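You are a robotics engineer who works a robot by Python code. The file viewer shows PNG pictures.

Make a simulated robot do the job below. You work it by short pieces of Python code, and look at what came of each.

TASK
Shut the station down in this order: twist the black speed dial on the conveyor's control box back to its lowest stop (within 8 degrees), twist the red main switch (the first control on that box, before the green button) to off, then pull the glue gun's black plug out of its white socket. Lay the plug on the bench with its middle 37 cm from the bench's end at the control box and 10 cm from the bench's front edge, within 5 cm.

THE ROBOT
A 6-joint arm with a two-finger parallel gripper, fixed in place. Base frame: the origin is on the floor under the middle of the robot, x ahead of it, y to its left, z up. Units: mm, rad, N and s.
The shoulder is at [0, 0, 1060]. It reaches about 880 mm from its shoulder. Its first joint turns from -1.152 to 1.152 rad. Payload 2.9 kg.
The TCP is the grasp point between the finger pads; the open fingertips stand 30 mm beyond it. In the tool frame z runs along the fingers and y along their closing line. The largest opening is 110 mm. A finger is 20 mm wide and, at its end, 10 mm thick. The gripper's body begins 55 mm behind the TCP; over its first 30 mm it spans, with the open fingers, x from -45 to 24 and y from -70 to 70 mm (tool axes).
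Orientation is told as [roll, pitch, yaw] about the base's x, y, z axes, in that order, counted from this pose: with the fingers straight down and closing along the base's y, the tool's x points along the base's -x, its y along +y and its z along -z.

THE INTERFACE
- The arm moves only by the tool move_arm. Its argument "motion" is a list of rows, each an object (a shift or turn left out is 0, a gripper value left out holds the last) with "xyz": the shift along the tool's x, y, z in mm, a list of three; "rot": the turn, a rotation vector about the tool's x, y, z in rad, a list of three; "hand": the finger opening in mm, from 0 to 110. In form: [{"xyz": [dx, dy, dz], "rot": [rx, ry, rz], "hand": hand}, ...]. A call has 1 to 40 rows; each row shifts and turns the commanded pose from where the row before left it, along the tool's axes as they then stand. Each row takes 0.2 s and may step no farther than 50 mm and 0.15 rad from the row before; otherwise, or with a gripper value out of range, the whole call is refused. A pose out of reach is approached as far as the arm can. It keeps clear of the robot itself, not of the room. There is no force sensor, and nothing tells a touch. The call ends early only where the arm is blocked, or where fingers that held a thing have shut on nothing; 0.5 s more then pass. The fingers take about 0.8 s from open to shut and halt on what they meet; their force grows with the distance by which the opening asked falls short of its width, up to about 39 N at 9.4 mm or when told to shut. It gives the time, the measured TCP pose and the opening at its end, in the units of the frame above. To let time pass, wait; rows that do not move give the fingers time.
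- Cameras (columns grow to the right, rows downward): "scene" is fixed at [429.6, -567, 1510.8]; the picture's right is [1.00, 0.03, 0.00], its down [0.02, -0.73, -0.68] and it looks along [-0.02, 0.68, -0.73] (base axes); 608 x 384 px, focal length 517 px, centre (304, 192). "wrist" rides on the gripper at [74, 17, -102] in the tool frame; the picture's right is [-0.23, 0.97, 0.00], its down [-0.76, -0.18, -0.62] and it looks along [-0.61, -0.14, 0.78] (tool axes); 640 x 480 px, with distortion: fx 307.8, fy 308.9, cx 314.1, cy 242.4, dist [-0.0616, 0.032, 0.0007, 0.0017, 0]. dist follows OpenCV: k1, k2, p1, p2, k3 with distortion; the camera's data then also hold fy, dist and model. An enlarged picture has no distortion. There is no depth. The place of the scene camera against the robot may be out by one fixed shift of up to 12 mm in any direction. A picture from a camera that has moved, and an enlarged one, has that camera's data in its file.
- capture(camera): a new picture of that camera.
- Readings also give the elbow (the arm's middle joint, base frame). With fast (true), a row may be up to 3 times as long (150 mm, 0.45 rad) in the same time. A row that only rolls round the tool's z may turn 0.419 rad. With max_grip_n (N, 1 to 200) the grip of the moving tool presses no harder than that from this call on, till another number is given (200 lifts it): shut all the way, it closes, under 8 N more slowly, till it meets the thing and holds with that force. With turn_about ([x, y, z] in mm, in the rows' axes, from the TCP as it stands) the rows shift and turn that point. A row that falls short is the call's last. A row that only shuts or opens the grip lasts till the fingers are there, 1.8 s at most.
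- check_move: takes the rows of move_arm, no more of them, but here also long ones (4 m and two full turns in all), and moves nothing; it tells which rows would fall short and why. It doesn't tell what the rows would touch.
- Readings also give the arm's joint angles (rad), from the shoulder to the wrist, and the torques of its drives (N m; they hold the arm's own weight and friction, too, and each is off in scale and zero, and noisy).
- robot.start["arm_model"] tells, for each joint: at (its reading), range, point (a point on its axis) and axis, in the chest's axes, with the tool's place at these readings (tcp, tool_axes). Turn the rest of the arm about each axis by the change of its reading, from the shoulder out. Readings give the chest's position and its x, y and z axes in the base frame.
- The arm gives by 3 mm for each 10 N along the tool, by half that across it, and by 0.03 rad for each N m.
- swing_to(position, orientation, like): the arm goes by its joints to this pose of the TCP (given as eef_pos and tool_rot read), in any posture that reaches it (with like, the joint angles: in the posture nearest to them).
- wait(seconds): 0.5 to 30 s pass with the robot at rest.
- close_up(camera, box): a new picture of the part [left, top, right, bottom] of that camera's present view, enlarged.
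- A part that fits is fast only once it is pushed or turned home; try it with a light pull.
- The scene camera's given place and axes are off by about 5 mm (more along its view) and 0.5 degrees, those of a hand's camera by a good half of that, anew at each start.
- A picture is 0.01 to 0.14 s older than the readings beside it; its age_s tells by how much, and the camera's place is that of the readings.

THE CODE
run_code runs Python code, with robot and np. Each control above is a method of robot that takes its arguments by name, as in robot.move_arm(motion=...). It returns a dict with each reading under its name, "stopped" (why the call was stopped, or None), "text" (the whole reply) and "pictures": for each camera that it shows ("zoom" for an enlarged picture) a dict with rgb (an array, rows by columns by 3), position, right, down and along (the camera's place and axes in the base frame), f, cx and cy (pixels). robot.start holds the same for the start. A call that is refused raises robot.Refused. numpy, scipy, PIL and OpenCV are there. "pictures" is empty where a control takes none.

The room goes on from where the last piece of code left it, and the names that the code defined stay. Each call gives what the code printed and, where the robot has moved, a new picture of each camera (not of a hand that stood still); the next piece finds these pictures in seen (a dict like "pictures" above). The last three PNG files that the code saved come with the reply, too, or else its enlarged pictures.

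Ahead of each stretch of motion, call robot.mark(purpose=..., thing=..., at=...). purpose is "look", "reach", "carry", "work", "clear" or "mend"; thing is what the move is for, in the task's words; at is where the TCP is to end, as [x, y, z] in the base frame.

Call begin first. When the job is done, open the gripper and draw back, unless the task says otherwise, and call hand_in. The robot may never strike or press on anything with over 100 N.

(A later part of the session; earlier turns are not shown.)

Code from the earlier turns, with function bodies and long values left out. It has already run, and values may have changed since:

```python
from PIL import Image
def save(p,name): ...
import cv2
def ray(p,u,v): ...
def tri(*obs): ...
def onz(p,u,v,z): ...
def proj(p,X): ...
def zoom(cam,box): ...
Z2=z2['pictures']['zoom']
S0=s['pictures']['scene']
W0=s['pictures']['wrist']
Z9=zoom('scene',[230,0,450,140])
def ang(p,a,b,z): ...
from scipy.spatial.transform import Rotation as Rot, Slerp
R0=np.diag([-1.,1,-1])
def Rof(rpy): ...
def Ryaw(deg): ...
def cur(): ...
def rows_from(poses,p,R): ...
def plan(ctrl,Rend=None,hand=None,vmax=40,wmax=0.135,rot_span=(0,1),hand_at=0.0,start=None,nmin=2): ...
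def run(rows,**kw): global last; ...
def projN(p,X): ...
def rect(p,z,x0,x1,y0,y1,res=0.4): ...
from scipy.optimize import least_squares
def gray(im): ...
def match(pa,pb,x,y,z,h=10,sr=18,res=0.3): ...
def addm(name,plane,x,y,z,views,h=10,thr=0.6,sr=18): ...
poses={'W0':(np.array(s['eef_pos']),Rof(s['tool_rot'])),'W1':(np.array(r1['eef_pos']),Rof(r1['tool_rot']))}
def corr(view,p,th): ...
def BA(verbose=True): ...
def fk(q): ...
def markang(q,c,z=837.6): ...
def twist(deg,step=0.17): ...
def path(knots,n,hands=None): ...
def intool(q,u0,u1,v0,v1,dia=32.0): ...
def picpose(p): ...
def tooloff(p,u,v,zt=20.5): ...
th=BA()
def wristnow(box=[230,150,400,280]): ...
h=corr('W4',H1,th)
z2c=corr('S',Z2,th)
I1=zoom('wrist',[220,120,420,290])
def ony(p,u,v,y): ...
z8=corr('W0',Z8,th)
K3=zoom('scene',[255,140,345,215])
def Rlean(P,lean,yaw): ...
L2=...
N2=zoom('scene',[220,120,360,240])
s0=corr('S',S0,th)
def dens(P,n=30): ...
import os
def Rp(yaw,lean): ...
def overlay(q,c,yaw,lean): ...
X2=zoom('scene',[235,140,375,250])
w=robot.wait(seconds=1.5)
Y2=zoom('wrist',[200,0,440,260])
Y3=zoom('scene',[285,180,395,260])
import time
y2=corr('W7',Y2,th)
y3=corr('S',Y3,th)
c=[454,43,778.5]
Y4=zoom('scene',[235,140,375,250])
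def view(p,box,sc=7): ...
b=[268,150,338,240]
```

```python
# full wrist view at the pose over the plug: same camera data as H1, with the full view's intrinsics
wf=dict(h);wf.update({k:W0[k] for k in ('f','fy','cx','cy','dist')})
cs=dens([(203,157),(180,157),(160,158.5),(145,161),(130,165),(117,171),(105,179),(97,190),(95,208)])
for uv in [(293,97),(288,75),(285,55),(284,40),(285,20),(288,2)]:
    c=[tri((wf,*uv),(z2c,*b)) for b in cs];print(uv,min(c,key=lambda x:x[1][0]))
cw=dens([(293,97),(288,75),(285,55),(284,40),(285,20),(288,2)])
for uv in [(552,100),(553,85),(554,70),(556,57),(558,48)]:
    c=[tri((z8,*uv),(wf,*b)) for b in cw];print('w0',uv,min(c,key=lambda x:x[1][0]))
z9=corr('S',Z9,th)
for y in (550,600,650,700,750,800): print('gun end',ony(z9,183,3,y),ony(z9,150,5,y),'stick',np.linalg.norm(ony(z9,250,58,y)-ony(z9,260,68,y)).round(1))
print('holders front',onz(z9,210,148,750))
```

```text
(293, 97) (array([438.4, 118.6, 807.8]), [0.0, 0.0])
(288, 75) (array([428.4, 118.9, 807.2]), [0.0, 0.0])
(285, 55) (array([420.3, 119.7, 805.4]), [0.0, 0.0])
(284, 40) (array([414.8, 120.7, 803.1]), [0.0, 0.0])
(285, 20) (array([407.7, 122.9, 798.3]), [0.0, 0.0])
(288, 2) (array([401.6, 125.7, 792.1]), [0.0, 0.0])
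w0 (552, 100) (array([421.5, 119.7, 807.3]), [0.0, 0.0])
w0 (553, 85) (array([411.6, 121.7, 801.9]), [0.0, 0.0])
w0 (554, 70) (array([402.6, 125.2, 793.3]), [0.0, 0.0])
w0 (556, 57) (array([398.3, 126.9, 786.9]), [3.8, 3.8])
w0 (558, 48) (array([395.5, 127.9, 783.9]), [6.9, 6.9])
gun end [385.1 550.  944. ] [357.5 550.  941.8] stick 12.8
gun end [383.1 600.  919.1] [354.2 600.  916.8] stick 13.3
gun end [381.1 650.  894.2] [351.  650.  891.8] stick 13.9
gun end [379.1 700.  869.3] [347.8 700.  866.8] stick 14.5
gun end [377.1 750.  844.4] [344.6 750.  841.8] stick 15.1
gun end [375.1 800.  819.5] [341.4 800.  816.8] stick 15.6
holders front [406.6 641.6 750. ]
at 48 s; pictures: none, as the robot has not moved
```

```python
from scipy.interpolate import splprep,splev
cat=lambda y:590+208*(np.cosh((y-412)/208)-1)
cp=[(438.4,119,807.8),(428,119,807.2),(420,119.7,805.4),(408,123,798.5),(402,125.7,792.3),(392,137,771),(387.5,159,740),(385,194,698),(383,218,675),(378,280,630),(370,350,600),(364,412,590),(358,480,601),(353,550,638),(348,620,703),(346,670,772),(346,700,822),(352,714,848),(365,718,855),(378,718,856)]
tck,_=splprep(np.array(cp).T,s=15);D=np.array(splev(np.linspace(0,1,3000),tck)).T;Ls=np.r_[0,np.cumsum(np.linalg.norm(np.diff(D,axis=0),axis=1))]
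sn=np.r_[np.arange(0,160,8),np.linspace(160,Ls[-1],20)];X0r=np.array([np.interp(sn,Ls,D[:,i]) for i in range(3)]).T;print(Ls[-1])
E0=np.diff(X0r,axis=0);ll=np.linalg.norm(E0,axis=1);NL=len(ll);wn=np.r_[ll[0]/2,(ll[1:]+ll[:-1])/2,ll[-1]/2]
C0=np.array([472,119,804.5])
def boxsdf(P,lo,hi):
    c=(lo+hi)/2;hh=(hi-lo)/2;d=np.abs(P-c)-hh;out=np.maximum(d,0);n=np.linalg.norm(out,axis=1);ins=n==0
    N=out/np.maximum(n,1e-9)[:,None];k=d.argmax(1);N[ins]=np.eye(3)[k[ins]]
    return np.where(ins,d.max(1),n),N*np.sign(P-c)
BOX=[(np.array([402,-349,560.]),np.array([900,600,750.])),(np.array([428.5,75,700.]),np.array([516,163,788.]))]
def skew(v):
    S=np.zeros(v.shape[:-1]+(3,3));S[...,0,1]=-v[...,2];S[...,0,2]=v[...,1];S[...,1,0]=v[...,2];S[...,1,2]=-v[...,0];S[...,2,0]=-v[...,1];S[...,2,1]=v[...,0];return S
class Rod:
    def __init__(s,EI,g=1.0):
        s.k=EI/wn[:-1];s.g=g;s.Q=np.tile(np.eye(3),(NL,1,1));s.kc=max(300,EI/3000);s.c=C0.copy();s.R=np.eye(3)
        F=np.zeros((NL+1,3));F[:,2]=-wn*g;J=s.jac(X0r);t=np.einsum('nij,ni->j',J,F)
        s.fe=np.linalg.lstsq(J[-1].T,-t,rcond=None)[0];s.t0=(t+J[-1].T@s.fe).reshape(-1,3)
    def jac(s,X):
        d=X[:,None]-X[None,:-1];m=(np.arange(NL+1)[:,None]>np.arange(NL)[None])
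        return (-skew(d)*m[...,None,None]).transpose(0,2,1,3).reshape(NL+1,3,-1)
    def ev(s,Q):
        X=np.vstack([np.zeros(3),np.cumsum(np.einsum('nij,nj->ni',Q,E0),0)])+s.c+s.R@(X0r[0]-C0)
        Qp=np.concatenate([s.R[None],Q[:-1]]);om=Rot.from_matrix(Qp.transpose(0,2,1)@Q).as_rotvec()
        F=np.zeros_like(X);F[:,2]=-wn*s.g;de=X[-1]-X0r[-1];F[-1]+=s.fe-s.kc*.1*de
        En=.5*(s.k*(om**2).sum(1)).sum()+(s.t0*om).sum()+s.g*(wn*X[:,2]).sum()-s.fe@de+.05*s.kc*de@de;con=[]
        for lo,hi in BOX:
            d,N=boxsdf(X[:26],lo,hi)
            for i in np.where(d<3.5)[0]:
                pen=3.5-d[i];F[i]+=s.kc*pen*N[i];En+=.5*s.kc*pen**2;con.append((i,N[i],s.kc*pen))
        return En,X,F,np.einsum('nij,nj->ni',Qp,s.k[:,None]*om+s.t0),con
    def solve(s,it=40):
        lam=0.3;En,X,F,T,con=s.ev(s.Q)
        for _ in range(it):
            J=s.jac(X);gr=np.einsum('nij,ni->j',J,F)-T.ravel()
            H=np.diag(np.repeat(s.k,3))+s.kc*.1*J[-1].T@J[-1]
            for i,N,_f in con: v=N@J[i];H+=s.kc*np.outer(v,v)
            for _t in range(8):
                d=np.linalg.solve(H+lam*GS*max(1,s.k[1]*8/1e6),gr).reshape(-1,3);Q=Rot.from_rotvec(np.cumsum(d,0)).as_matrix()@s.Q;r=s.ev(Q)
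                if r[0]<En: break
                lam*=3
            else: break
            dE=En-r[0];s.Q=Q;En,X,F,T,con=r;lam=max(lam/2,0.3)
            if dE<0.02: break
        s.X=X;s.F=F.sum(0);s.M=np.cross(X-s.c,F).sum(0);s.con=con;s.En=En
    def goto(s,c,R,n=8,it=6):
        c0,Ra=s.c.copy(),s.R.copy();rv=Rot.from_matrix(R@Ra.T).as_rotvec()
        for a in np.arange(1,n+1)/n:
            s.c=c0+(np.array(c)-c0)*a;s.R=Rot.from_rotvec(rv*a).as_matrix()@Ra;s.solve(it)
        s.solve(80)
Lm=np.tril(np.ones((NL,NL)));GS=np.kron(Lm.T@np.diag(ll*350)@Lm,np.eye(3))
states=[('lift',[470,119,851],Rp(0,0),K3),('mid',[495,30,840],Rp(2,20),None),('place1',[501,21,782],Rp(2.5,38),L2),('rest1',[457.6,38.5,778.7],Rp(-14,20),N2),('place2',[502,24.5,776],Rp(-13,32),X2)]
def trial(EI,g=1):
    r=Rod(EI,g);out={}
    for n,c,R,p in states:
        r.goto(c,R,10,5);out[n]=r.X.copy()
        if p is not None: print(int(EI),n,'F',r.F.round(0),'M',r.M.round(-2),[(i,N.round(1).tolist(),round(f)) for i,N,f in r.con])
    return out
t=time.time();outs=[trial(E) for E in (3e5,1.5e6,6e6)];print(time.time()-t)
b=[262,120,352,240];ims=[]
for n,c,R,p in states:
    if p is None: continue
    im=view(p,b,5)
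    for o,col in zip(outs,[(255,0,0),(0,255,0),(255,255,0)]):
        cv2.polylines(im,[((projN(s0,o[n])-b[:2])*5).astype('int32')],False,col,1,cv2.LINE_AA)
    ims.append(im)
Image.fromarray(np.vstack([np.hstack(ims[:2]),np.hstack(ims[2:])])).save('fit.png')
```

```text
869.1371817191456
300000 lift F [-105.  255. -452.] M [ -9600. -19400.  -3000.] [(np.int64(22), [-1.0, 0.0, 0.0], 87)]
300000 place1 F [-164.  395. -328.] M [  1400. -24500. -19400.] [(np.int64(15), [-0.7, -0.0, 0.7], 87), (np.int64(16), [-1.0, -0.0, 0.0], 6), (np.int64(23), [-1.0, 0.0, 0.0], 86)]
300000 rest1 F [ -29.  326. -397.] M [-13600. -27100. -13900.] [(np.int64(24), [-1.0, 0.0, 0.0], 18)]
300000 place2 F [-170.  391. -322.] M [ -7600. -22600. -16900.] [(np.int64(12), [-0.2, -0.0, 1.0], 67), (np.int64(13), [-1.0, -0.0, 0.0], 83), (np.int64(24), [-1.0, 0.0, 0.0], 55)]
1500000 lift F [   3.  210. -426.] M [   100. -48900. -21000.] []
1500000 place1 F [-1005.   382.   700.] M [  8300.  87000. -29400.] [(np.int64(8), [-0.0, -0.0, 1.0], 184), (np.int64(9), [-0.0, -0.0, 1.0], 919), (np.int64(10), [-1.0, -0.0, 0.0], 1014)]
1500000 rest1 F [   8.  300. -374.] M [ -2700. -29900. -29400.] []
1500000 place2 F [-431.  295.  678.] M [ 17700.  67800. -17100.] [(np.int64(9), [-0.0, -0.0, 1.0], 241), (np.int64(10), [-0.0, -0.0, 1.0], 793), (np.int64(11), [-1.0, -0.0, 0.1], 438)]
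6000000 lift F [   3.  203. -435.] M [ -2700. -49800. -20200.] []
6000000 place1 F [-477.  229. 4653.] M [124000. 361700.  -4100.] [(np.int64(5), [-0.0, -0.0, 1.0], 290), (np.int64(6), [-0.0, -0.0, 1.0], 846), (np.int64(7), [-0.0, -0.0, 1.0], 973), (np.int64(8), [-0.0, -0.0, 1.0], 838), (np.int64(9), [-0.0, -0.0, 1.0], 535), (np.int64(10), [-0.0, -0.0, 1.0], 180), (np.int64(12), [-0.0, -0.0, 1.0], 73), (np.int64(13), [-0.0, -0.0, 1.0], 673), (np.int64(14), [-0.6, -0.0, 0.8], 880)]
6000000 rest1 F [ -47.  363. -349.] M [ 16800. -23900. -18100.] [(np.int64(21), [-1.0, 0.0, -0.0], 40)]
6000000 place2 F [-555.  187. 4037.] M [172200. 321800.  16100.] [(np.int64(5), [-0.0, -0.0, 1.0], 117), (np.int64(6), [-0.0, -0.0, 1.0], 536), (np.int64(7), [-0.0, -0.0, 1.0], 733), (np.int64(8), [-0.0, -0.0, 1.0], 719), (np.int64(9), [-0.0, -0.0, 1.0], 502), (np.int64(10), [-0.0, -0.0, 1.0], 185), (np.int64(11), [-0.0, -0.0, 1.0], 5), (np.int64(12), [-0.0, -0.0, 1.0], 177), (np.int64(13), [-0.0, -0.0, 1.0], 916), (np.int64(14), [-0.7, -0.0, 0.7], 852)]
1.5959579944610596
at 48 s; pictures: fit.png
```

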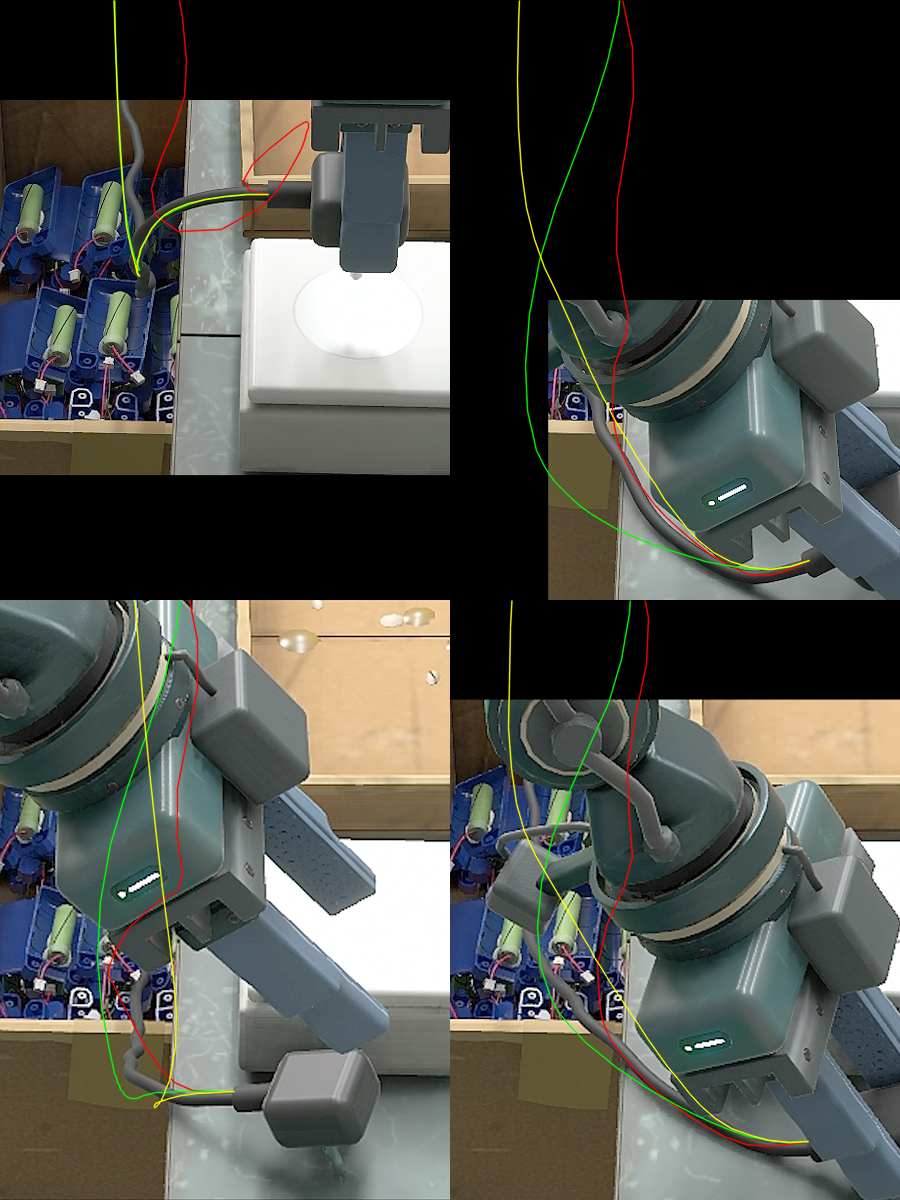

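```python
import copy
def pose_from_pin(px,py,yaw,lean):
    R=Rp(yaw,lean);return np.array([px,py,752.])+R@[0,0,29],R
def eq(r,px,py,yaw,W,lean):
    for k in range(14):
        c,R=pose_from_pin(px,py,yaw,lean);r.goto(c,R,3,5)
        Ft=r.F+[0,0,-W];M=r.M+np.cross(c-[px,py,750],Ft);m=-M@R[:,1]
        if k==0: st=4;sg=np.sign(m)
        if np.sign(m)!=sg: st/=2;sg=np.sign(m)
        lean+=sg*st
    return lean,c,Ft,M
t=time.time()
for EI in (2.5e6,6e6):
  for W in (800,2500):
    r=Rod(EI);r.goto([465,40,830],Rp(-10,10));lean=20
    for px in (462,468,474,480,486,492,500,510):
        lean,c,Ft,M=eq(r,px,25,-14,W,lean)
        print(int(EI),W,px,'lean %.0f'%lean,c.round(0),'F',Ft.round(0),'Mx,Mz',M[[0,2]].round(-2),'mux %.2f mu %.2f'%(Ft[0]/Ft[2],np.hypot(*Ft[:2])/-Ft[2]),[(int(i),N.round(1).tolist(),round(f)) for i,N,f in r.con])
print(time.time()-t)
```

```text
2500000 800 462 lean 32 [447.  29. 777.] F [-618.  349. -482.] Mx,Mz [ 10300. -17800.] mux 1.28 mu 1.47 [(2, [-0.0, -0.0, 1.0], 674), (3, [-1.0, -0.0, 0.0], 617)]
2500000 800 468 lean 28 [455.  28. 778.] F [-773.  344. -475.] Mx,Mz [  8900. -14900.] mux 1.63 mu 1.78 [(3, [-0.0, -0.0, 1.0], 688), (4, [-1.0, -0.0, 0.0], 773)]
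2500000 800 474 lean 25 [462.  28. 778.] F [-1018.   340.  -512.] Mx,Mz [ 7000. -9500.] mux 1.99 mu 2.10 [(4, [-0.0, -0.0, 1.0], 658), (5, [-1.0, -0.0, 0.0], 1020)]
2500000 800 480 lean 22 [469.  28. 779.] F [-1225.   337.  -522.] Mx,Mz [ 5700. -4100.] mux 2.35 mu 2.43 [(5, [-0.0, -0.0, 1.0], 655), (6, [-1.0, -0.0, 0.0], 1230)]
2500000 800 486 lean 20 [476.  27. 779.] F [-1335.   335.  -529.] Mx,Mz [4800. -300.] mux 2.52 mu 2.60 [(6, [-0.0, -0.0, 1.0], 654), (7, [-1.0, -0.0, 0.0], 1343)]
2500000 800 492 lean 18 [484.  27. 780.] F [-1351.   333.  -533.] Mx,Mz [4000. 1700.] mux 2.53 mu 2.61 [(7, [-0.0, -0.0, 1.0], 658), (8, [-1.0, -0.0, 0.0], 1362)]
2500000 800 500 lean 17 [492.  27. 780.] F [-1522.   335.  -534.] Mx,Mz [3100. 6600.] mux 2.85 mu 2.92 [(8, [-0.0, -0.0, 1.0], 664), (9, [-1.0, -0.0, 0.0], 1535)]
2500000 800 510 lean 12 [504.  26. 780.] F [-1149.   327.  -562.] Mx,Mz [2600. 1400.] mux 2.05 mu 2.13 [(10, [-0.0, -0.0, 1.0], 649), (11, [-1.0, -0.0, 0.0], 1164)]
2500000 2500 462 lean 33 [447.  29. 776.] F [ -530.   349. -1678.] Mx,Mz [ 11400. -19300.] mux 0.32 mu 0.38 [(2, [-0.0, -0.0, 1.0], 1177), (3, [-1.0, -0.0, 0.0], 529)]
2500000 2500 468 lean 29 [454.  28. 777.] F [ -639.   342. -1804.] Mx,Mz [  9500. -17400.] mux 0.35 mu 0.40 [(3, [-0.0, -0.0, 1.0], 1059), (4, [-1.0, -0.0, 0.0], 639)]
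2500000 2500 474 lean 26 [462.  28. 778.] F [ -862.   337. -1907.] Mx,Mz [  7500. -12500.] mux 0.45 mu 0.49 [(4, [-0.0, -0.0, 1.0], 964), (5, [-1.0, -0.0, 0.0], 864)]
2500000 2500 480 lean 23 [469.  28. 779.] F [-1072.   333. -1974.] Mx,Mz [ 6300. -7000.] mux 0.54 mu 0.57 [(5, [-0.0, -0.0, 1.0], 904), (6, [-1.0, -0.0, 0.0], 1077)]
2500000 2500 486 lean 26 [474.  28. 778.] F [-2591.   344. -1930.] Mx,Mz [ 5400. 20300.] mux 1.34 mu 1.35 [(5, [-0.0, -0.0, 1.0], 948), (6, [-1.0, -0.0, 0.0], 2601)]
2500000 2500 492 lean 24 [481.  28. 778.] F [-2345.   342. -1974.] Mx,Mz [ 4300. 18500.] mux 1.19 mu 1.20 [(6, [-0.0, -0.0, 1.0], 913), (7, [-1.0, -0.0, 0.0], 2358)]
2500000 2500 500 lean 18 [491.  27. 780.] F [-1386.   328. -2072.] Mx,Mz [4000. 4300.] mux 0.67 mu 0.69 [(8, [-0.0, -0.0, 1.0], 828), (9, [-1.0, -0.0, 0.0], 1400)]
2500000 2500 510 lean 18 [501.  27. 780.] F [-1683.   336. -2084.] Mx,Mz [ 2900. 11300.] mux 0.81 mu 0.82 [(9, [-0.0, -0.0, 1.0], 823), (10, [-1.0, -0.0, 0.0], 1700)]
6000000 800 462 lean 27 [449.  28. 778.] F [-551.  405. -611.] Mx,Mz [ 19000. -14400.] mux 0.90 mu 1.12 [(3, [-0.7, -0.0, 0.7], 728), (21, [-1.0, 0.0, -0.0], 36)]
6000000 800 468 lean 22 [458.  28. 779.] F [-175.  394. -626.] Mx,Mz [ 15700. -21900.] mux 0.28 mu 0.69 [(4, [-0.2, -0.0, 1.0], 534), (21, [-1.0, 0.0, -0.0], 35)]
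6000000 800 474 lean 18 [465.  27. 780.] F [-1028.   389.  -626.] Mx,Mz [13700. -4300.] mux 1.64 mu 1.76 [(5, [-0.0, -0.0, 1.0], 526), (6, [-1.0, -0.0, 0.0], 1022)]
6000000 800 480 lean 15 [473.  27. 780.] F [-1737.   386.  -615.] Mx,Mz [12000. 13300.] mux 2.82 mu 2.89 [(6, [-0.0, -0.0, 1.0], 546), (7, [-1.0, -0.0, 0.0], 1739)]
6000000 800 486 lean 12 [480.  26. 780.] F [-2072.   384.  -600.] Mx,Mz [10700. 23500.] mux 3.45 mu 3.51 [(7, [-0.0, -0.0, 1.0], 569), (8, [-1.0, -0.0, 0.0], 2082)]
6000000 800 492 lean 10 [487.  26. 781.] F [-2168.   383.  -582.] Mx,Mz [ 9700. 28400.] mux 3.73 mu 3.78 [(8, [-0.0, -0.0, 1.0], 596), (9, [-1.0, -0.0, 0.0], 2183)]
6000000 800 500 lean 8 [496.  26. 781.] F [-2438.   388.  -564.] Mx,Mz [ 8600. 37100.] mux 4.33 mu 4.38 [(9, [-0.0, -0.0, 1.0], 622), (10, [-1.0, -0.0, 0.0], 2460)]
6000000 800 510 lean -1 [511.  25. 781.] F [-1398.   365.  -601.] Mx,Mz [ 6200. 18400.] mux 2.33 mu 2.41 [(12, [-0.0, -0.0, 1.0], 609), (13, [-1.0, -0.0, 0.0], 1418)]
6000000 2500 462 lean 32 [447.  29. 777.] F [-1945.   413. -1945.] Mx,Mz [20300.  9400.] mux 1.00 mu 1.02 [(2, [-0.0, -0.0, 1.0], 881), (3, [-1.0, -0.0, 0.0], 1890), (21, [-1.0, 0.0, -0.0], 48)]
6000000 2500 468 lean 22 [457.  28. 779.] F [ -317.   393. -2063.] Mx,Mz [ 16300. -19700.] mux 0.15 mu 0.24 [(4, [-0.3, -0.0, 0.9], 831), (21, [-1.0, 0.0, -0.0], 25)]
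6000000 2500 474 lean 24 [463.  28. 779.] F [-3001.   401. -2049.] Mx,Mz [16000. 31800.] mux 1.46 mu 1.48 [(4, [-0.0, -0.0, 1.0], 795), (5, [-1.0, -0.0, 0.0], 2998)]
6000000 2500 480 lean 21 [470.  28. 779.] F [-3392.   398. -2096.] Mx,Mz [13900. 43500.] mux 1.62 mu 1.63 [(5, [-0.0, -0.0, 1.0], 756), (6, [-1.0, -0.0, 0.0], 3397)]
6000000 2500 486 lean 18 [477.  27. 780.] F [-3529.   396. -2111.] Mx,Mz [12400. 50500.] mux 1.67 mu 1.68 [(6, [-0.0, -0.0, 1.0], 750), (7, [-1.0, -0.0, 0.0], 3542)]
6000000 2500 492 lean 16 [484.  27. 780.] F [-3464.   396. -2120.] Mx,Mz [11100. 53000.] mux 1.63 mu 1.64 [(7, [-0.0, -0.0, 1.0], 750), (8, [-1.0, -0.0, 0.0], 3483)]
6000000 2500 500 lean 9 [496.  26. 781.] F [-2371.   385. -2183.] Mx,Mz [ 9200. 36000.] mux 1.09 mu 1.10 [(9, [-0.0, -0.0, 1.0], 704), (10, [-1.0, -0.0, 0.0], 2393)]
6000000 2500 510 lean 9 [506.  26. 781.] F [-2810.   397. -2172.] Mx,Mz [ 8300. 47600.] mux 1.29 mu 1.31 [(10, [-0.0, -0.0, 1.0], 722), (11, [-1.0, -0.0, 0.0], 2840)]
9.414757490158081
at 48 s; pictures: none, as the robot has not moved
```

```python
ss_=np.r_[np.arange(0,160,1.),sn[20:26]];Wm=np.array([np.interp(ss_,sn,np.eye(NL+1)[i]) for i in range(NL+1)]).T
def ev(s,Q):
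    X=np.vstack([np.zeros(3),np.cumsum(np.einsum('nij,nj->ni',Q,E0),0)])+s.c+s.R@(X0r[0]-C0)
    Qp=np.concatenate([s.R[None],Q[:-1]]);om=Rot.from_matrix(Qp.transpose(0,2,1)@Q).as_rotvec()
    F=np.zeros_like(X);F[:,2]=-wn*s.g;de=X[-1]-X0r[-1];F[-1]+=s.fe-s.kc*.1*de
    En=.5*(s.k*(om**2).sum(1)).sum()+(s.t0*om).sum()+s.g*(wn*X[:,2]).sum()-s.fe@de+.05*s.kc*de@de;con=[];Y=Wm@X
    for lo,hi in BOX:
        d,N=boxsdf(Y,lo,hi)
        for i in np.where(d<4)[0]:
            pen=4-d[i];F+=np.outer(Wm[i],KC*pen*N[i]);En+=.5*KC*pen**2;con.append((i,N[i],KC*pen))
    return En,X,F,np.einsum('nij,nj->ni',Qp,s.k[:,None]*om+s.t0),con
KC=250
def solve(s,it=40):
    lam=0.3;En,X,F,T,con=s.ev(s.Q)
    for _ in range(it):
        J=s.jac(X);gr=np.einsum('nij,ni->j',J,F)-T.ravel()
        H=np.diag(np.repeat(s.k,3))+s.kc*.1*J[-1].T@J[-1]
        for i,N,_f in con:
            nz=np.nonzero(Wm[i])[0];v=sum(Wm[i,j]*(N@J[j]) for j in nz);H+=KC*np.outer(v,v)
        for _t in range(10):
            d=np.linalg.solve(H+lam*GS,gr).reshape(-1,3);Q=Rot.from_rotvec(np.cumsum(d,0)).as_matrix()@s.Q;r=s.ev(Q)
            if r[0]<En: break
            lam*=3
        else: break
        dE=En-r[0];s.Q=Q;En,X,F,T,con=r;lam=max(lam/2,0.1)
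        if dE<0.02: break
    s.X=X;s.F=F.sum(0);s.M=np.cross(X-s.c,F).sum(0);s.con=con;s.En=En
Rod.ev=ev;Rod.solve=solve
t=time.time()
for EI,W,g in ((4e6,1000,1),(4e6,2500,1),(4e6,1500,0.1)):
    r=Rod(EI,g);r.goto([455,40,830],Rp(-10,10));r.goto(*pose_from_pin(460,25,-14,20));lean=20
    for px in (462,468,474,480,486,492,500,510,525):
        lean,c,Ft,M=eq(r,px,25,-14,W,lean)
        print(int(EI),W,g,px,'lean %.0f'%lean,c.round(0),'F',Ft.round(0),'Mx,Mz',M[[0,2]].round(-2),'mux %.2f mu %.2f'%(Ft[0]/Ft[2],np.hypot(*Ft[:2])/-Ft[2]),np.round(sum(N*f for i,N,f in r.con)))
print(time.time()-t)
```

```text
4000000 1000 1 462 lean 28 [449.  28. 778.] F [-675.  372. -664.] Mx,Mz [ 14400. -15700.] mux 1.02 mu 1.16 [-669.    0.  684.]
4000000 1000 1 468 lean 23 [457.  28. 779.] F [-847.  364. -696.] Mx,Mz [ 12200. -12300.] mux 1.22 mu 1.33 [-843.    0.  661.]
4000000 1000 1 474 lean 19 [465.  27. 779.] F [-1109.   357.  -712.] Mx,Mz [10400. -5700.] mux 1.56 mu 1.64 [-1109.     0.   654.]
4000000 1000 1 480 lean 14 [473.  27. 780.] F [-1137.   348.  -728.] Mx,Mz [ 8600. -2300.] mux 1.56 mu 1.63 [-1141.     0.   649.]
4000000 1000 1 486 lean 10 [481.  26. 781.] F [-1097.   341.  -743.] Mx,Mz [7200. -400.] mux 1.48 mu 1.55 [-1105.     0.   646.]
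4000000 1000 1 492 lean 4 [490.  26. 781.] F [-873.  329. -771.] Mx,Mz [ 5700. -3000.] mux 1.13 mu 1.21 [-882.    0.  631.]
4000000 1000 1 500 lean -0 [500.  25. 781.] F [-730.  318. -804.] Mx,Mz [ 4600. -3900.] mux 0.91 mu 0.99 [-740.    0.  612.]
4000000 1000 1 510 lean -5 [512.  24. 781.] F [-619.  306. -841.] Mx,Mz [ 3700. -4200.] mux 0.74 mu 0.82 [-631.    0.  589.]
4000000 1000 1 525 lean -8 [529.  24. 781.] F [-623.  187. -862.] Mx,Mz [6700. 5700.] mux 0.72 mu 0.75 [-636. -118.  582.]
4000000 2500 1 462 lean 29 [448.  28. 777.] F [ -970.   373. -1790.] Mx,Mz [ 15500. -11200.] mux 0.54 mu 0.58 [-965.    0. 1057.]
4000000 2500 1 468 lean 25 [456.  28. 778.] F [-1045.   364. -1924.] Mx,Mz [13000. -9100.] mux 0.54 mu 0.58 [-1042.     0.   932.]
4000000 2500 1 474 lean 21 [464.  27. 779.] F [-1302.   357. -1995.] Mx,Mz [11600. -2400.] mux 0.65 mu 0.68 [-1302.     0.   870.]
4000000 2500 1 480 lean 16 [472.  27. 780.] F [-1339.   349. -2065.] Mx,Mz [9800. 1400.] mux 0.65 mu 0.67 [-1343.     0.   811.]
4000000 2500 1 486 lean 11 [480.  26. 780.] F [-1183.   340. -2136.] Mx,Mz [8300. 1300.] mux 0.55 mu 0.58 [-1191.     0.   752.]
4000000 2500 1 492 lean 6 [489.  26. 781.] F [ -920.   329. -2220.] Mx,Mz [ 6500. -1900.] mux 0.41 mu 0.44 [-930.    0.  681.]
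4000000 2500 1 500 lean -1 [500.  25. 781.] F [ -717.   317. -2311.] Mx,Mz [ 4500. -4200.] mux 0.31 mu 0.34 [-727.    0.  605.]
4000000 2500 1 510 lean -8 [514.  24. 781.] F [ -567.   306. -2407.] Mx,Mz [ 2000. -5600.] mux 0.24 mu 0.27 [-577.    0.  525.]
4000000 2500 1 525 lean -11 [531.  24. 780.] F [ -630.   164. -2440.] Mx,Mz [5400. 7300.] mux 0.26 mu 0.27 [-642. -151.  502.]
4000000 1500 0.1 462 lean 26 [450.  28. 778.] F [ -277.    88. -1355.] Mx,Mz [8900. 8000.] mux 0.20 mu 0.21 [-275.    0.  157.]
4000000 1500 0.1 468 lean 18 [459.  27. 780.] F [ -241.    84. -1402.] Mx,Mz [8100. 6000.] mux 0.17 mu 0.18 [-238.    0.  114.]
4000000 1500 0.1 474 lean -38 [490.  21. 776.] F [   -4.    52. -1539.] Mx,Mz [ 3000. -2300.] mux 0.00 mu 0.03 0
4000000 1500 0.1 480 lean -94 [508.  18. 752.] F [   -9.    24. -1554.] Mx,Mz [2600. 3900.] mux 0.01 mu 0.02 0
4000000 1500 0.1 486 lean -135 [506.  20. 732.] F [  -11.     7. -1553.] Mx,Mz [3100. 7100.] mux 0.01 mu 0.01 0
4000000 1500 0.1 492 lean -136 [512.  20. 731.] F [ -12.    8. -997.] Mx,Mz [-3500.  7100.] mux 0.01 mu 0.01 [  0.   0. 555.]
4000000 1500 0.1 500 lean -136 [520.  20. 731.] F [ -12.    9. -998.] Mx,Mz [-3600.  7200.] mux 0.01 mu 0.02 [  0.   0. 555.]
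4000000 1500 0.1 510 lean -136 [530.  20. 731.] F [  -13.    11. -1002.] Mx,Mz [-3800.  7300.] mux 0.01 mu 0.02 [  0.   0. 550.]
4000000 1500 0.1 525 lean -136 [545.  20. 731.] F [ -14.   14. -988.] Mx,Mz [-4300.  7600.] mux 0.01 mu 0.02 [  0.   0. 565.]
11.688936948776245
at 48 s; pictures: none, as the robot has not moved
```

```python
for EI in (2e6,4e6):
    r=Rod(EI);r.goto([500,30,840],Rp(-10,0));R=Rot.from_euler('xyz',[90,0,-10],degrees=True).as_matrix();r.goto([502,22,766.5],R,20);print('side',r.F.round(0),r.M.round(-2))
    r=Rod(EI);r.goto([500,30,840],Rp(-10,0));r.goto(*pose_from_pin(485,25,-14,-50),20);print('restA',r.F.round(0),r.M.round(-2))
    r=Rod(EI);r.goto([470,40,800],Rp(-12,12));r.goto([505,25,795],Rp(-14,0))
    for yaw in (-8,-14,-20):
      for lean in (-12,-6,0,6,12):
        c,R=pose_from_pin(505,23,yaw,lean);r.goto(c,R,4);Ft=r.F+[0,0,-1100];M=r.M+np.cross(c-[505,23,750],Ft)
        print(int(EI),yaw,lean,Ft.round(0),(Rp(yaw,0).T@M).round(-2))
Y5=zoom('wrist',[210,0,470,195]);poses['W7']=picpose(Y5);y5=corr('W7',Y5,th)
Image.fromarray(((Y5['rgb']/255.)**0.5*255).astype('uint8')).resize((1280,960),Image.BICUBIC).save('y5.png')
Y6=zoom('scene',[300,195,370,245]);Image.fromarray(((Y6['rgb']/255.)**0.5*255).astype('uint8')).resize((1216,768),Image.BICUBIC).save('y6.png')
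Image.fromarray(((I1['rgb']/255.)**0.5*255).astype('uint8')).resize((1280,960),Image.BICUBIC).save('i1.png')
```

```text
side [-179.  304. -141.] [ -3700. -23000. -31000.]
restA [-156.  299. -353.] [-31100. -44900. -17600.]
2000000 -8 -12 [ -345.   320. -1282.] [-10400. -29400. -21000.]
2000000 -8 -6 [ -399.   320. -1221.] [ -7500. -26800. -21000.]
2000000 -8 0 [ -464.   320. -1128.] [ -4300. -21000. -20700.]
2000000 -8 6 [-545.  318. -997.] [  -900. -11300. -19900.]
2000000 -8 12 [-636.  315. -811.] [  2200.   3900. -18300.]
2000000 -14 -12 [ -363.   305. -1273.] [ -7600. -30000. -15100.]
2000000 -14 -6 [ -409.   304. -1205.] [ -4800. -26300. -14800.]
2000000 -14 0 [ -470.   302. -1111.] [ -2000. -20100. -13900.]
2000000 -14 6 [-539.  300. -977.] [   800.  -9400. -12700.]
2000000 -14 12 [-612.  296. -794.] [  3700.   6500. -11200.]
2000000 -20 -12 [ -382.   291. -1263.] [ -4500. -30100.  -9000.]
2000000 -20 -6 [ -429.   289. -1195.] [ -2200. -26100.  -8100.]
2000000 -20 0 [ -486.   287. -1100.] [   100. -19200.  -6700.]
2000000 -20 6 [-550.  284. -968.] [ 2400. -8300. -4900.]
2000000 -20 12 [-625.  280. -793.] [ 4700.  7200. -2700.]
side [ -39.  217. -170.] [-24400. -27400. -28900.]
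restA [-115.  307. -373.] [-32700. -48900. -20300.]
4000000 -8 -12 [ -489.   341. -1156.] [ -4300. -18300. -17400.]
4000000 -8 -6 [ -586.   341. -1036.] [     0.  -9600. -15900.]
4000000 -8 0 [-715.  339. -867.] [  4700.   4200. -13700.]
4000000 -8 6 [-857.  335. -619.] [  9900.  26200. -11000.]
4000000 -8 12 [-1011.   329.  -272.] [15600. 58400. -7900.]
4000000 -14 -12 [ -508.   318. -1130.] [ -1800. -16600.  -8400.]
4000000 -14 -6 [ -598.   316. -1004.] [ 2200. -6600. -6200.]
4000000 -14 0 [-717.  314. -832.] [ 6300.  8300. -3200.]
4000000 -14 6 [-849.  310. -587.] [10700. 30800.   500.]
4000000 -14 12 [-986.  303. -250.] [15400. 63000.  4500.]
4000000 -20 -12 [ -539.   297. -1110.] [   800. -15100.   1200.]
4000000 -20 -6 [-628.  295. -984.] [ 4100. -4400.  4200.]
4000000 -20 0 [-736.  292. -809.] [ 7500. 11400.  8000.]
4000000 -20 6 [-854.  287. -567.] [11000. 34700. 12300.]
4000000 -20 12 [-989.  281. -245.] [14500. 66500. 17300.]
at 48 s; pictures: y5.png, y6.png, i1.png
```

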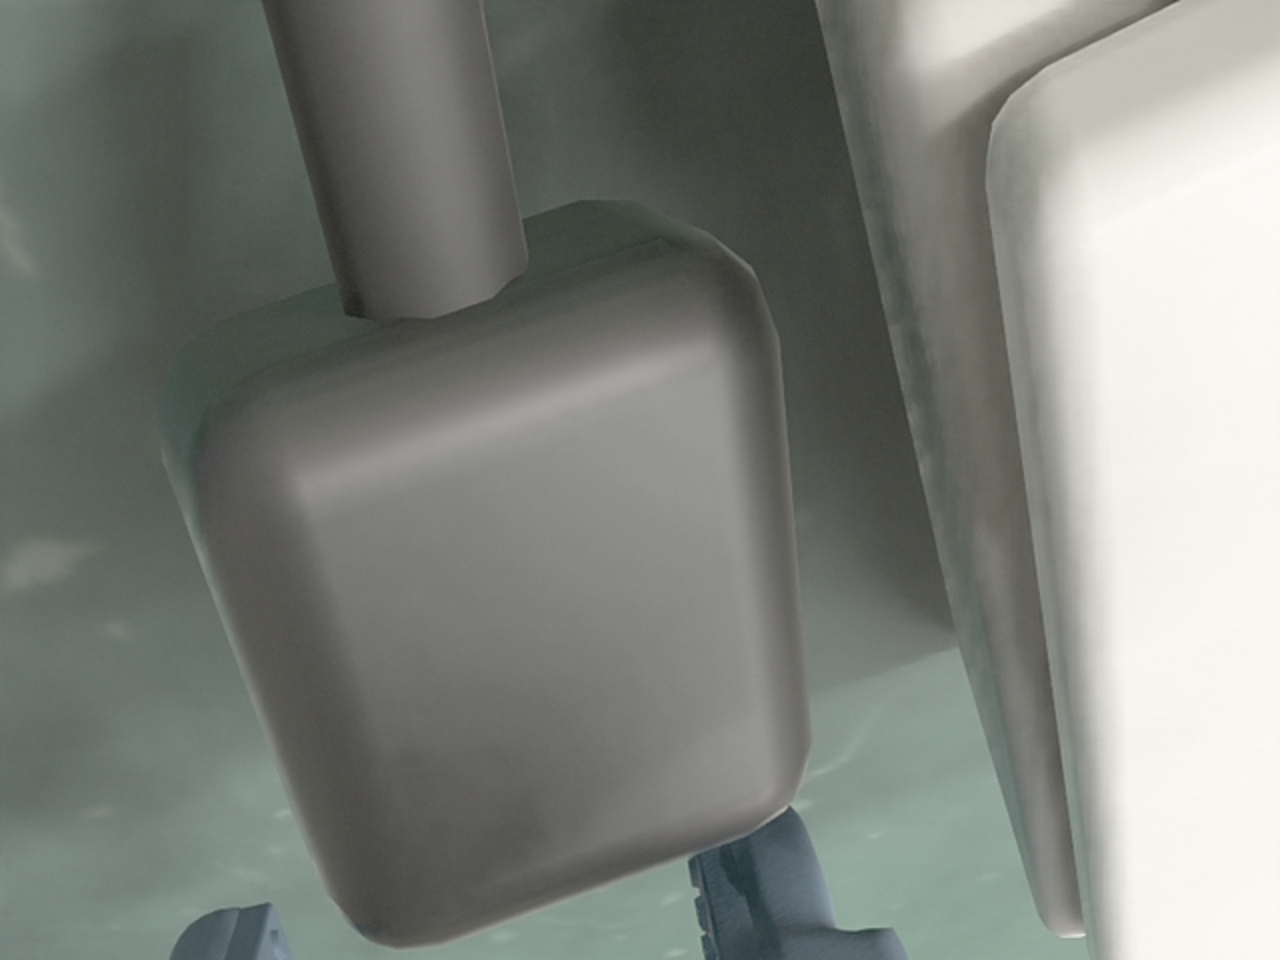

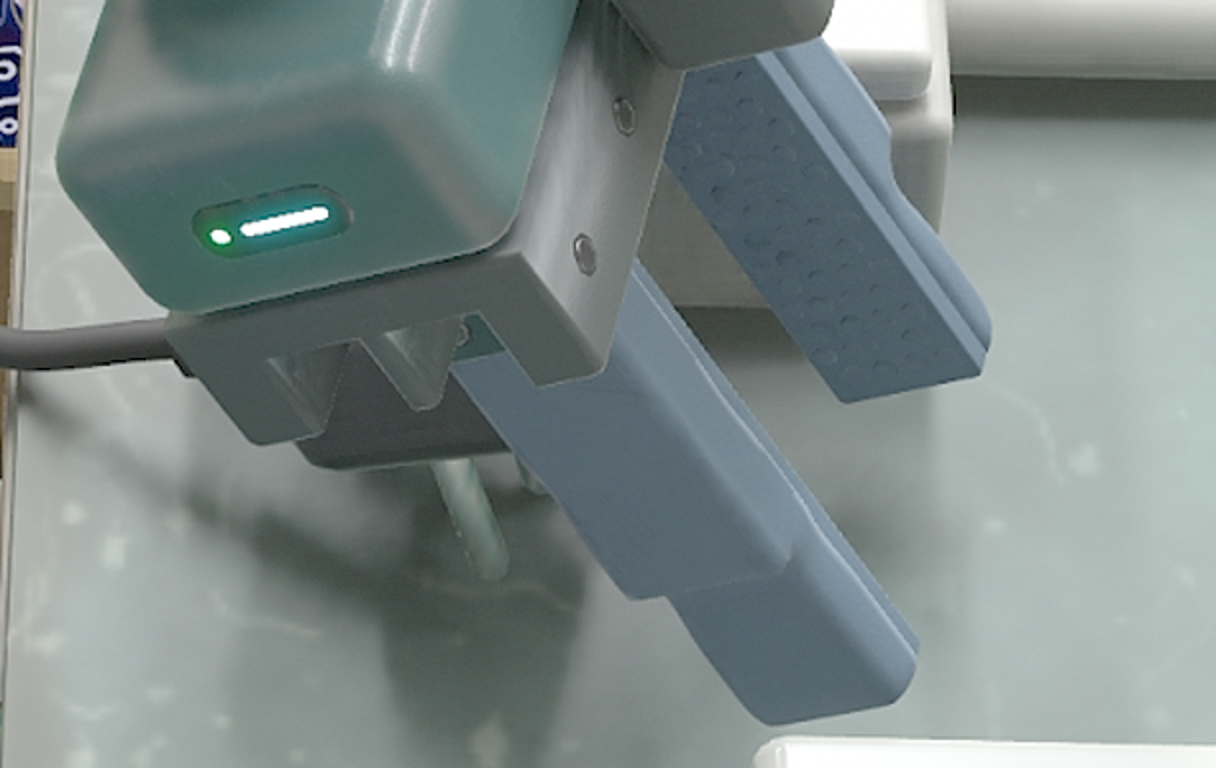

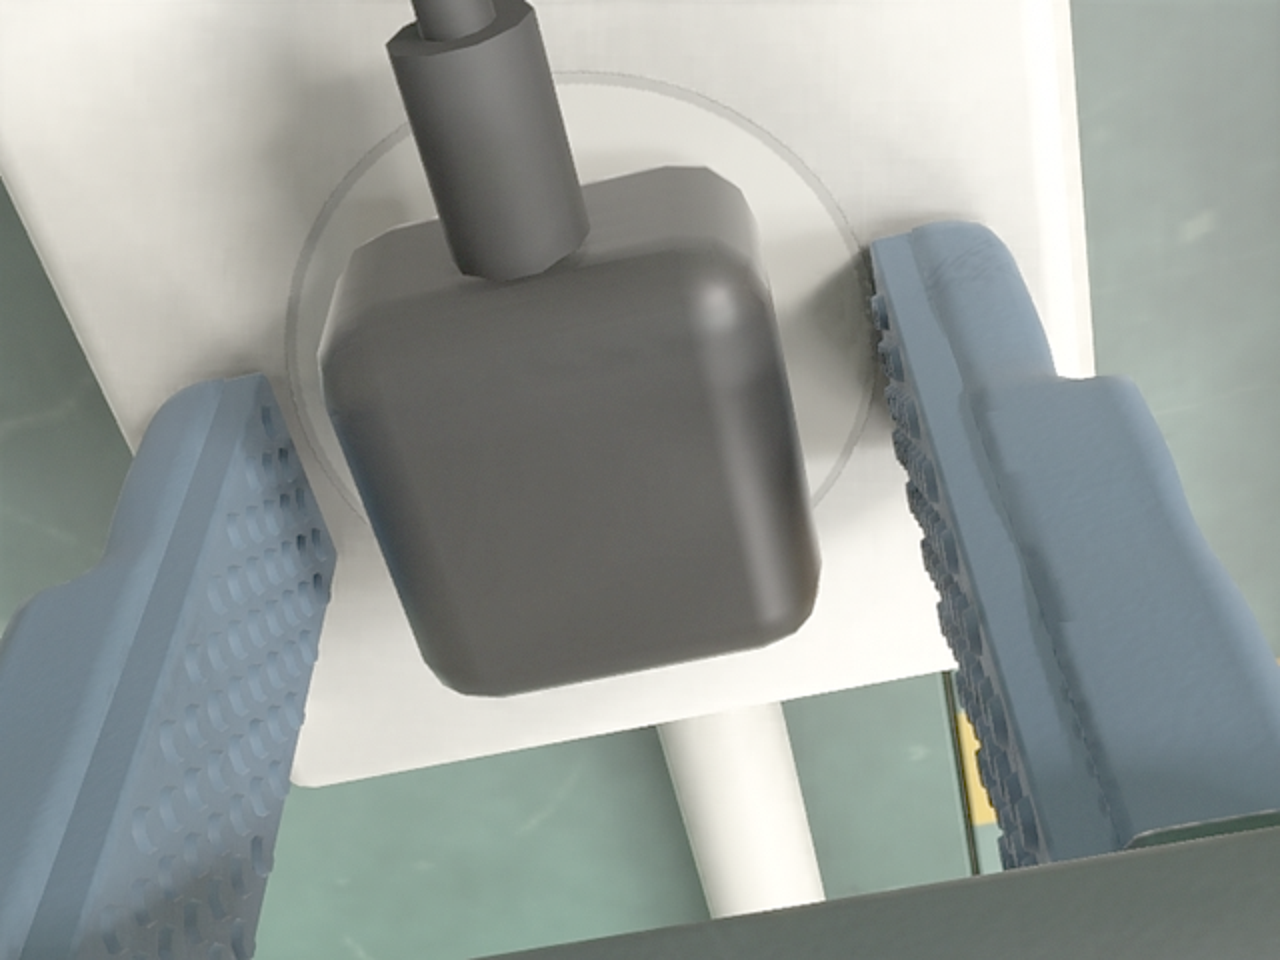

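```python
from scipy.spatial import ConvexHull
i1pts=np.array([(320,355),(338,295),(357,250),(410,224),(620,175),(690,166),(740,190),(760,250),(785,380),(812,520),(819,590),(800,628),(700,661),(580,683),(490,696),(440,675),(400,600),(355,480)])/2
y5pts=np.array([(162,420),(180,355),(230,318),(310,290),(550,210),(610,200),(690,225),(750,266),(779,345),(790,490),(803,660),(809,750),(790,805),(700,852),(570,900),(450,940),(390,946),(335,905),(275,750),(215,600),(178,495)])/2
y6pts=np.array([(300,450),(335,470),(400,464),(490,455)])/2
poses['W8']=picpose(I1);i1=corr('W8',I1,th);y6=corr('S',Y6,th)
def sil(q,uvs,c,R,hs,rr):
    out=[]
    for u,v in uvs:
        o,d=ray(q,u,v);t0=(c-o)@d;P=(o+np.outer(t0+np.linspace(-30,30,241),d)-c)@R
        e=np.abs(P)-(hs-rr);out.append((np.linalg.norm(np.maximum(e,0),axis=1)+np.minimum(e.max(1),0)-rr).min())
    return np.array(out)
def Rrpy(a): return Rot.from_euler('xyz',a,degrees=True).as_matrix()
# shape from the socket pictures
z2pts=np.array([(238,135),(237,180),(260,122),(300,123),(318,140),(319,180),(260,200),(300,201)])
def r0(x): 
    hs=np.array([x[3],16.5,x[4]]);return np.r_[sil(i1,i1pts,x[:3]+x[6:9],np.eye(3),hs,x[5])/.2,sil(z2c,z2pts,x[:3],np.eye(3),hs,x[5])/.4,x[6:9]/1.,(x[1]-120)/1]
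so=least_squares(r0,[472,119,805,18,12,5,0,0,0],diff_step=None);print(so.x.round(1),so.cost);HS=np.array([so.x[3],16.5,so.x[4]]);RR=so.x[5]
def r1_(x):
    R=Rrpy(x[3:6]);c=x[:3];out=[sil(y5,y5pts,c+x[6:9],R,HS,RR)/.2,sil(y6,y6pts,c,R,HS,RR)/.4,x[6:9]/1.2]
    out.append((projN(y6,c+R@[0,-9.5,-x[9]])-np.array([493,565])/2)/1.5);out.append([(x[9]-29)/1.5])
    for u,v in np.array([(264,5),(340,290),(485,5),(525,240)])/2:
        o,d=ray(y5,u,v);n=np.cross(d,R[:,0]);n/=np.linalg.norm(n);out.append([(abs((c+x[6:9]+R@[0,0,807.8-so.x[2]]-o)@n)-5)/.3])
    return np.concatenate(out)
s1=least_squares(r1_,[454,45,779,0,-21,-12,0,0,0,29]);print(s1.x.round(1),s1.cost)
Rn=Rrpy(s1.x[3:6]);cn=s1.x[:3]+s1.x[6:9]
print('pins',[(s1.x[:3]+Rn@[0,y,-s1.x[9]]).round(1) for y in(-9.5,9.5)])
P,R=poses['W7'];print('hand',P.round(1),Rot.from_matrix(R@R0).as_euler('xyz',degrees=True).round(1),'plug',cn.round(1),'in tool',(R.T@(cn-P)).round(1))
print('wall',onz(y5,900/2,385/2,783),'plate',onz(y5,1020/2,490/2,789))
```

```text
[ 4.719e+02  1.189e+02  8.058e+02  1.790e+01  1.150e+01  5.700e+00
 -4.000e-01  9.000e-01  1.900e+00] 7.534743253168582
[453.8  45.2 779.1 -12.2 -24.8 -13.5  -0.9   1.    0.8  29.4] 6.878843790791403
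pins [array([461. ,  27.5, 754.9]), array([467. ,  45.1, 751.2])]
hand [490.2  26.1 797.1] [  0.9 -32.3 -13.1] plug [452.9  46.1 779.9] in tool [43.7 11.2 -7.2]
wall [446.8  71.5 783. ] plate [450.7  75.8 789. ]
at 48 s; pictures: none, as the robot has not moved
```

```python
src='''
import numpy as np
from scipy.spatial.transform import Rotation as Rot
from scipy.interpolate import splprep,splev
cp=%r
tck,_=splprep(np.array(cp).T,s=6);D=np.array(splev(np.linspace(0,1,3000),tck)).T;Ls=np.r_[0,np.cumsum(np.linalg.norm(np.diff(D,axis=0),axis=1))]
sn=np.r_[np.arange(0,144,12),np.linspace(144,Ls[-1],14)];X0=np.array([np.interp(sn,Ls,D[:,i]) for i in range(3)]).T
E0=np.diff(X0,axis=0);ll=np.linalg.norm(E0,axis=1);NL=len(ll);wn=np.r_[ll[0]/2,(ll[1:]+ll[:-1])/2,ll[-1]/2];C0=np.array([472,119,805.3]);TN=E0/ll[:,None]
PM=np.vstack([np.diag([18,16.5,12]),-np.diag([18,16.5,12])]).astype(float)
PC=np.array([[0,-9.5,-29],[0,9.5,-29],[-31,0,2.5]]+[[a*14,b*12.5,c*8] for a in(-1,1) for b in(-1,1) for c in(-1,1)],float);PR=np.r_[2,2,5,[4]*8]
PL=np.vstack([PM,PC]);NP=NL+1+len(PL)
ss=np.r_[np.arange(2,150,1.5),sn[13:16]];Wc=np.array([np.interp(ss,sn,np.eye(NL+1)[i]) for i in range(NL+1)]).T
Wm=np.zeros((len(ss)+len(PC),NP));Wm[:len(ss),:NL+1]=Wc;Wm[len(ss):,-len(PC):]=np.eye(len(PC))
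MASK=np.zeros((NP,NL+1));MASK[:,0]=1;MASK[:NL+1,1:]=np.arange(NL+1)[:,None]>np.arange(NL)[None]
BOX=[(np.array([402,-349,700.]),np.array([900,600,750.])),(np.array([428.5,75,700.]),np.array([516,163,788.]))]
def boxsdf(P,lo,hi):
    c=(lo+hi)/2;hh=(hi-lo)/2;d=np.abs(P-c)-hh;out=np.maximum(d,0);n=np.sqrt((out*out).sum(1));ins=n==0
    N=out/np.maximum(n,1e-9)[:,None]
    if ins.any(): N[ins]=np.eye(3)[d[ins].argmax(1)];n[ins]=d[ins].max(1)
    return n,N*np.sign(P-c)
def Rr(a): return Rot.from_euler('xyz',a,degrees=True).as_matrix()
def cr(a,b): return np.stack([a[...,1]*b[...,2]-a[...,2]*b[...,1],a[...,2]*b[...,0]-a[...,0]*b[...,2],a[...,0]*b[...,1]-a[...,1]*b[...,0]],-1)
class Sim:
    def __init__(s,EI,W,mp,mc,beta,tr,rc,H0):
        s.K=(EI/wn[:-1])[:,None,None]*(np.eye(3)+(tr-1)*TN[:,:,None]*TN[:,None,:]);s.beta=beta
        s.m=np.r_[wn,[W/6]*6,[0]*len(PC)];s.rad=np.r_[[rc]*len(ss),PR];s.kc=np.r_[[500]*len(ss),[4000]*len(PC)];s.mu=np.r_[[mc]*len(ss),[mp]*len(PC)]
        s.c=C0.copy();s.Q=np.tile(np.eye(3),(NL+1,1,1));s.X=s.pts(s.c,s.Q);s.V=0*s.X;s.om=np.zeros((NL,3));s.con=[]
        F=np.zeros((NP,3));F[:,2]=-s.m;J=s.jac(s.X,s.c)[:,:,6:];t=np.einsum('nij,ni->j',J,F)
        s.fe=np.linalg.lstsq(J[NL].T,-t,rcond=None)[0]*[1,H0,1];s.t0=(t+J[NL].T@s.fe).reshape(-1,3)
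    def pts(s,c,Q):
        X=np.empty((NP,3));X[0]=0;X[1:NL+1]=np.cumsum(np.einsum('nij,nj->ni',Q[1:],E0),0);X[:NL+1]+=c+Q[0]@(X0[0]-C0);X[NL+1:]=c+PL@Q[0].T;return X
    def jac(s,X,c):
        d=(X[:,None]-np.vstack([c,X[:NL]])[None])*MASK[...,None];J=np.zeros((NP,3,NL+2,3));J[:,:,0]=np.eye(3)
        J[:,0,1:,1]=d[...,2];J[:,0,1:,2]=-d[...,1];J[:,1,1:,0]=-d[...,2];J[:,1,1:,2]=d[...,0];J[:,2,1:,0]=d[...,1];J[:,2,1:,1]=-d[...,0]
        return J.reshape(NP,3,-1)
    def step(s,h,hold=None):
        a=s.m/(9810*h*h);Xt=s.X+h*s.V;a[NL]=60;Xt[NL]=X0[-1]
        if hold is not None: a[NL+1:NL+7]=3000;Xt[NL+1:NL+7]=hold[0]+PM@hold[1].T
        F0=np.zeros((NP,3));F0[:,2]=-s.m;F0[NL]+=s.fe;eps=h*1.5
        if s.con: fi,fN,ff=s.con;fW=Wm[fi];fY=fW@s.X;ff=ff*s.mu[fi]
        def ev(c,Q):
            X=s.pts(c,Q);om=Rot.from_matrix(Q[:-1].transpose(0,2,1)@Q[1:]).as_rotvec() if False else logm(Q[:-1].transpose(0,2,1)@Q[1:])
            d=X-Xt;F=F0-a[:,None]*d;do=om-s.om;t1=np.einsum('nij,nj->ni',s.K,om);t2=np.einsum('nij,nj->ni',s.K,do)*s.beta/h
            En=.5*(a@(d*d).sum(1))-(F0*d).sum()+((.5*t1+s.t0)*om).sum()+.5*(t2*do).sum();Y=Wm@X;I=[];NN=[];FF=[];w=None
            for lo,hi in BOX:
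                dd,N=boxsdf(Y,lo,hi);i=np.nonzero(dd<s.rad)[0]
                if len(i):
                    pen=s.rad[i]-dd[i];f=s.kc[i]*pen;F+=Wm[i].T@(f[:,None]*N[i]);En+=.5*f@pen;I.append(i);NN.append(N[i]);FF.append(f)
            con=(np.concatenate(I),np.vstack(NN),np.concatenate(FF)) if I else []
            if s.con:
                u=fW@X-fY;u-=fN*(u*fN).sum(1)[:,None];un=np.sqrt((u*u).sum(1)+eps*eps);En+=ff@un;w=(ff/un,u/un[:,None]);F-=fW.T@(w[0][:,None]*u)
            return En,X,F,np.einsum('nij,nj->ni',Q[:-1],t1+t2+s.t0),con,om,w
        c,Q=s.c,s.Q;r=ev(c,Q)
        def app(c,Q,d): d=d.reshape(-1,3);return c+d[0],Rot.from_rotvec(np.cumsum(d[1:],0)).as_matrix()@Q
        tot=np.zeros(3*NL+6)
        if hasattr(s,'dl'):
            c2,Q2=app(c,Q,s.dl*h);r2=ev(c2,Q2)
            if r2[0]<r[0]: c,Q,r=c2,Q2,r2;tot+=s.dl*h
        for it in range(10):
            En,X,F,T,con,om,w=r;J=s.jac(X,c);J2=J.reshape(NP*3,-1);g=J2.T@F.ravel();g[6:]-=T.ravel()
            H=J2.T@(np.repeat(a,3)[:,None]*J2)+GS;Kw=Q[:-1]@s.K@Q[:-1].transpose(0,2,1)*(1+s.beta/h);H[BI,BJ]+=Kw.ravel()
            if con:
                v=np.einsum('ni,nij->nj',con[1],(Wm[con[0]]@J.reshape(NP,-1)).reshape(len(con[0]),3,-1));H+=v.T@(s.kc[con[0]][:,None]*v)
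            if w is not None:
                Jf=(fW@J.reshape(NP,-1)).reshape(len(fi),3,-1);Pm=(np.eye(3)-fN[:,:,None]*fN[:,None,:]-.8*w[1][:,:,None]*w[1][:,None,:])*w[0][:,None,None]
                H+=Jf.reshape(-1,Jf.shape[2]).T@(Pm@Jf).reshape(-1,Jf.shape[2])
            d=np.linalg.solve(H,g)
            for k in range(8):
                c2,Q2=app(c,Q,d);r2=ev(c2,Q2)
                if r2[0]<En: break
                d=d*.4
            else: break
            c,Q,r=c2,Q2,r2;tot+=d
            if En-r[0]<0.05: break
        s.V=(r[1]-s.X)/h;s.X=r[1];s.c,s.Q,s.con,s.om=c,Q,r[4],r[5];s.dl=tot/h
    def move(s,c,R,T,h=0.04):
        c0,Ra=s.c.copy(),s.Q[0].copy();rv=Rot.from_matrix(R@Ra.T).as_rotvec();n=int(T/h)
        for a in np.arange(1,n+1)/n: s.step(h,(c0+(np.array(c)-c0)*a,Rot.from_rotvec(rv*a).as_matrix()@Ra))
    def free(s,T=0.8):
        for i in range(int(T/.008)): s.step(.008)
        for i in range(15): s.step(.04)
        return s.pose()
    def pose(s): return np.r_[s.c,Rot.from_matrix(s.Q[0]).as_euler('xyz',degrees=True)]
def logm(M):
    v=np.stack([M[:,2,1]-M[:,1,2],M[:,0,2]-M[:,2,0],M[:,1,0]-M[:,0,1]],1)/2;sn_=np.sqrt((v*v).sum(1))+1e-12
    return v*(np.arctan2(sn_,(M[:,0,0]+M[:,1,1]+M[:,2,2]-1)/2)/sn_)[:,None]
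Lm=np.tril(np.ones((NL+1,NL+1)));GS=np.zeros((3*NL+6,)*2);GS[3:,3:]=np.kron(Lm.T@np.diag(np.r_[10,ll]*300)@Lm,np.eye(3))
BI=(6+3*np.arange(NL)[:,None,None]+np.arange(3)[None,:,None]+0*np.arange(3)).ravel();BJ=(6+3*np.arange(NL)[:,None,None]+0*np.arange(3)[None,:,None]+np.arange(3)).ravel()
def touch(x,y,R): return np.array([x,y,750-((PC@R.T)[:,2]-PR).min()-.1])
def history(p):
    s=Sim(*p);o={}
    s.move([470,119,851],np.eye(3),.5);s.move([488,35,842],Rr([0,-17,2]),.9);R=Rr([0,-38,2.5]);c=touch(502,21,R);s.move(c,R,1.);s.move(c,R,.4)
    o['p1']=s.X[:NL+1].copy();o['e1']=s.free();o['r1']=s.X[:NL+1].copy()
    R=Rr([0,-20,-12]);s.move(touch(458,38,R),R,.8);s.move([484,30,785],Rr([0,-26,-12]),.5);R=Rr([0,-32,-13]);c=touch(502,25,R);s.move(c,R,.6);s.move(c,R,.4)
    o['p2']=s.X[:NL+1].copy();o['e2']=s.free();o['r2']=s.X[:NL+1].copy()
    return o
''' % cp
open('cordsim.py','w').write(src)
import importlib,sys
sys.path.insert(0,'.');import cordsim;importlib.reload(cordsim)
print(os.cpu_count())
for p in [(3e6,1100,.6,.6,.02,1,3.2,1),(1.5e6,1100,.6,.3,.02,1,3.2,1)]:
    t=time.time();o=cordsim.history(p);print(p,o['e1'].round(0),o['e2'].round(0),time.time()-t)
```

```text
2
(3000000.0, 1100, 0.6, 0.6, 0.02, 1, 3.2, 1) [488.  -6. 769.  90. -11. -25.] [494.  28. 781.   0.  -1. -12.] 0.9660565853118896
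(1500000.0, 1100, 0.6, 0.3, 0.02, 1, 3.2, 1) [520.  59. 766. -90.   0.  -3.] [518.  59. 766. -90.   0.  -3.] 1.2479684352874756
at 48 s; pictures: none, as the robot has not moved
```

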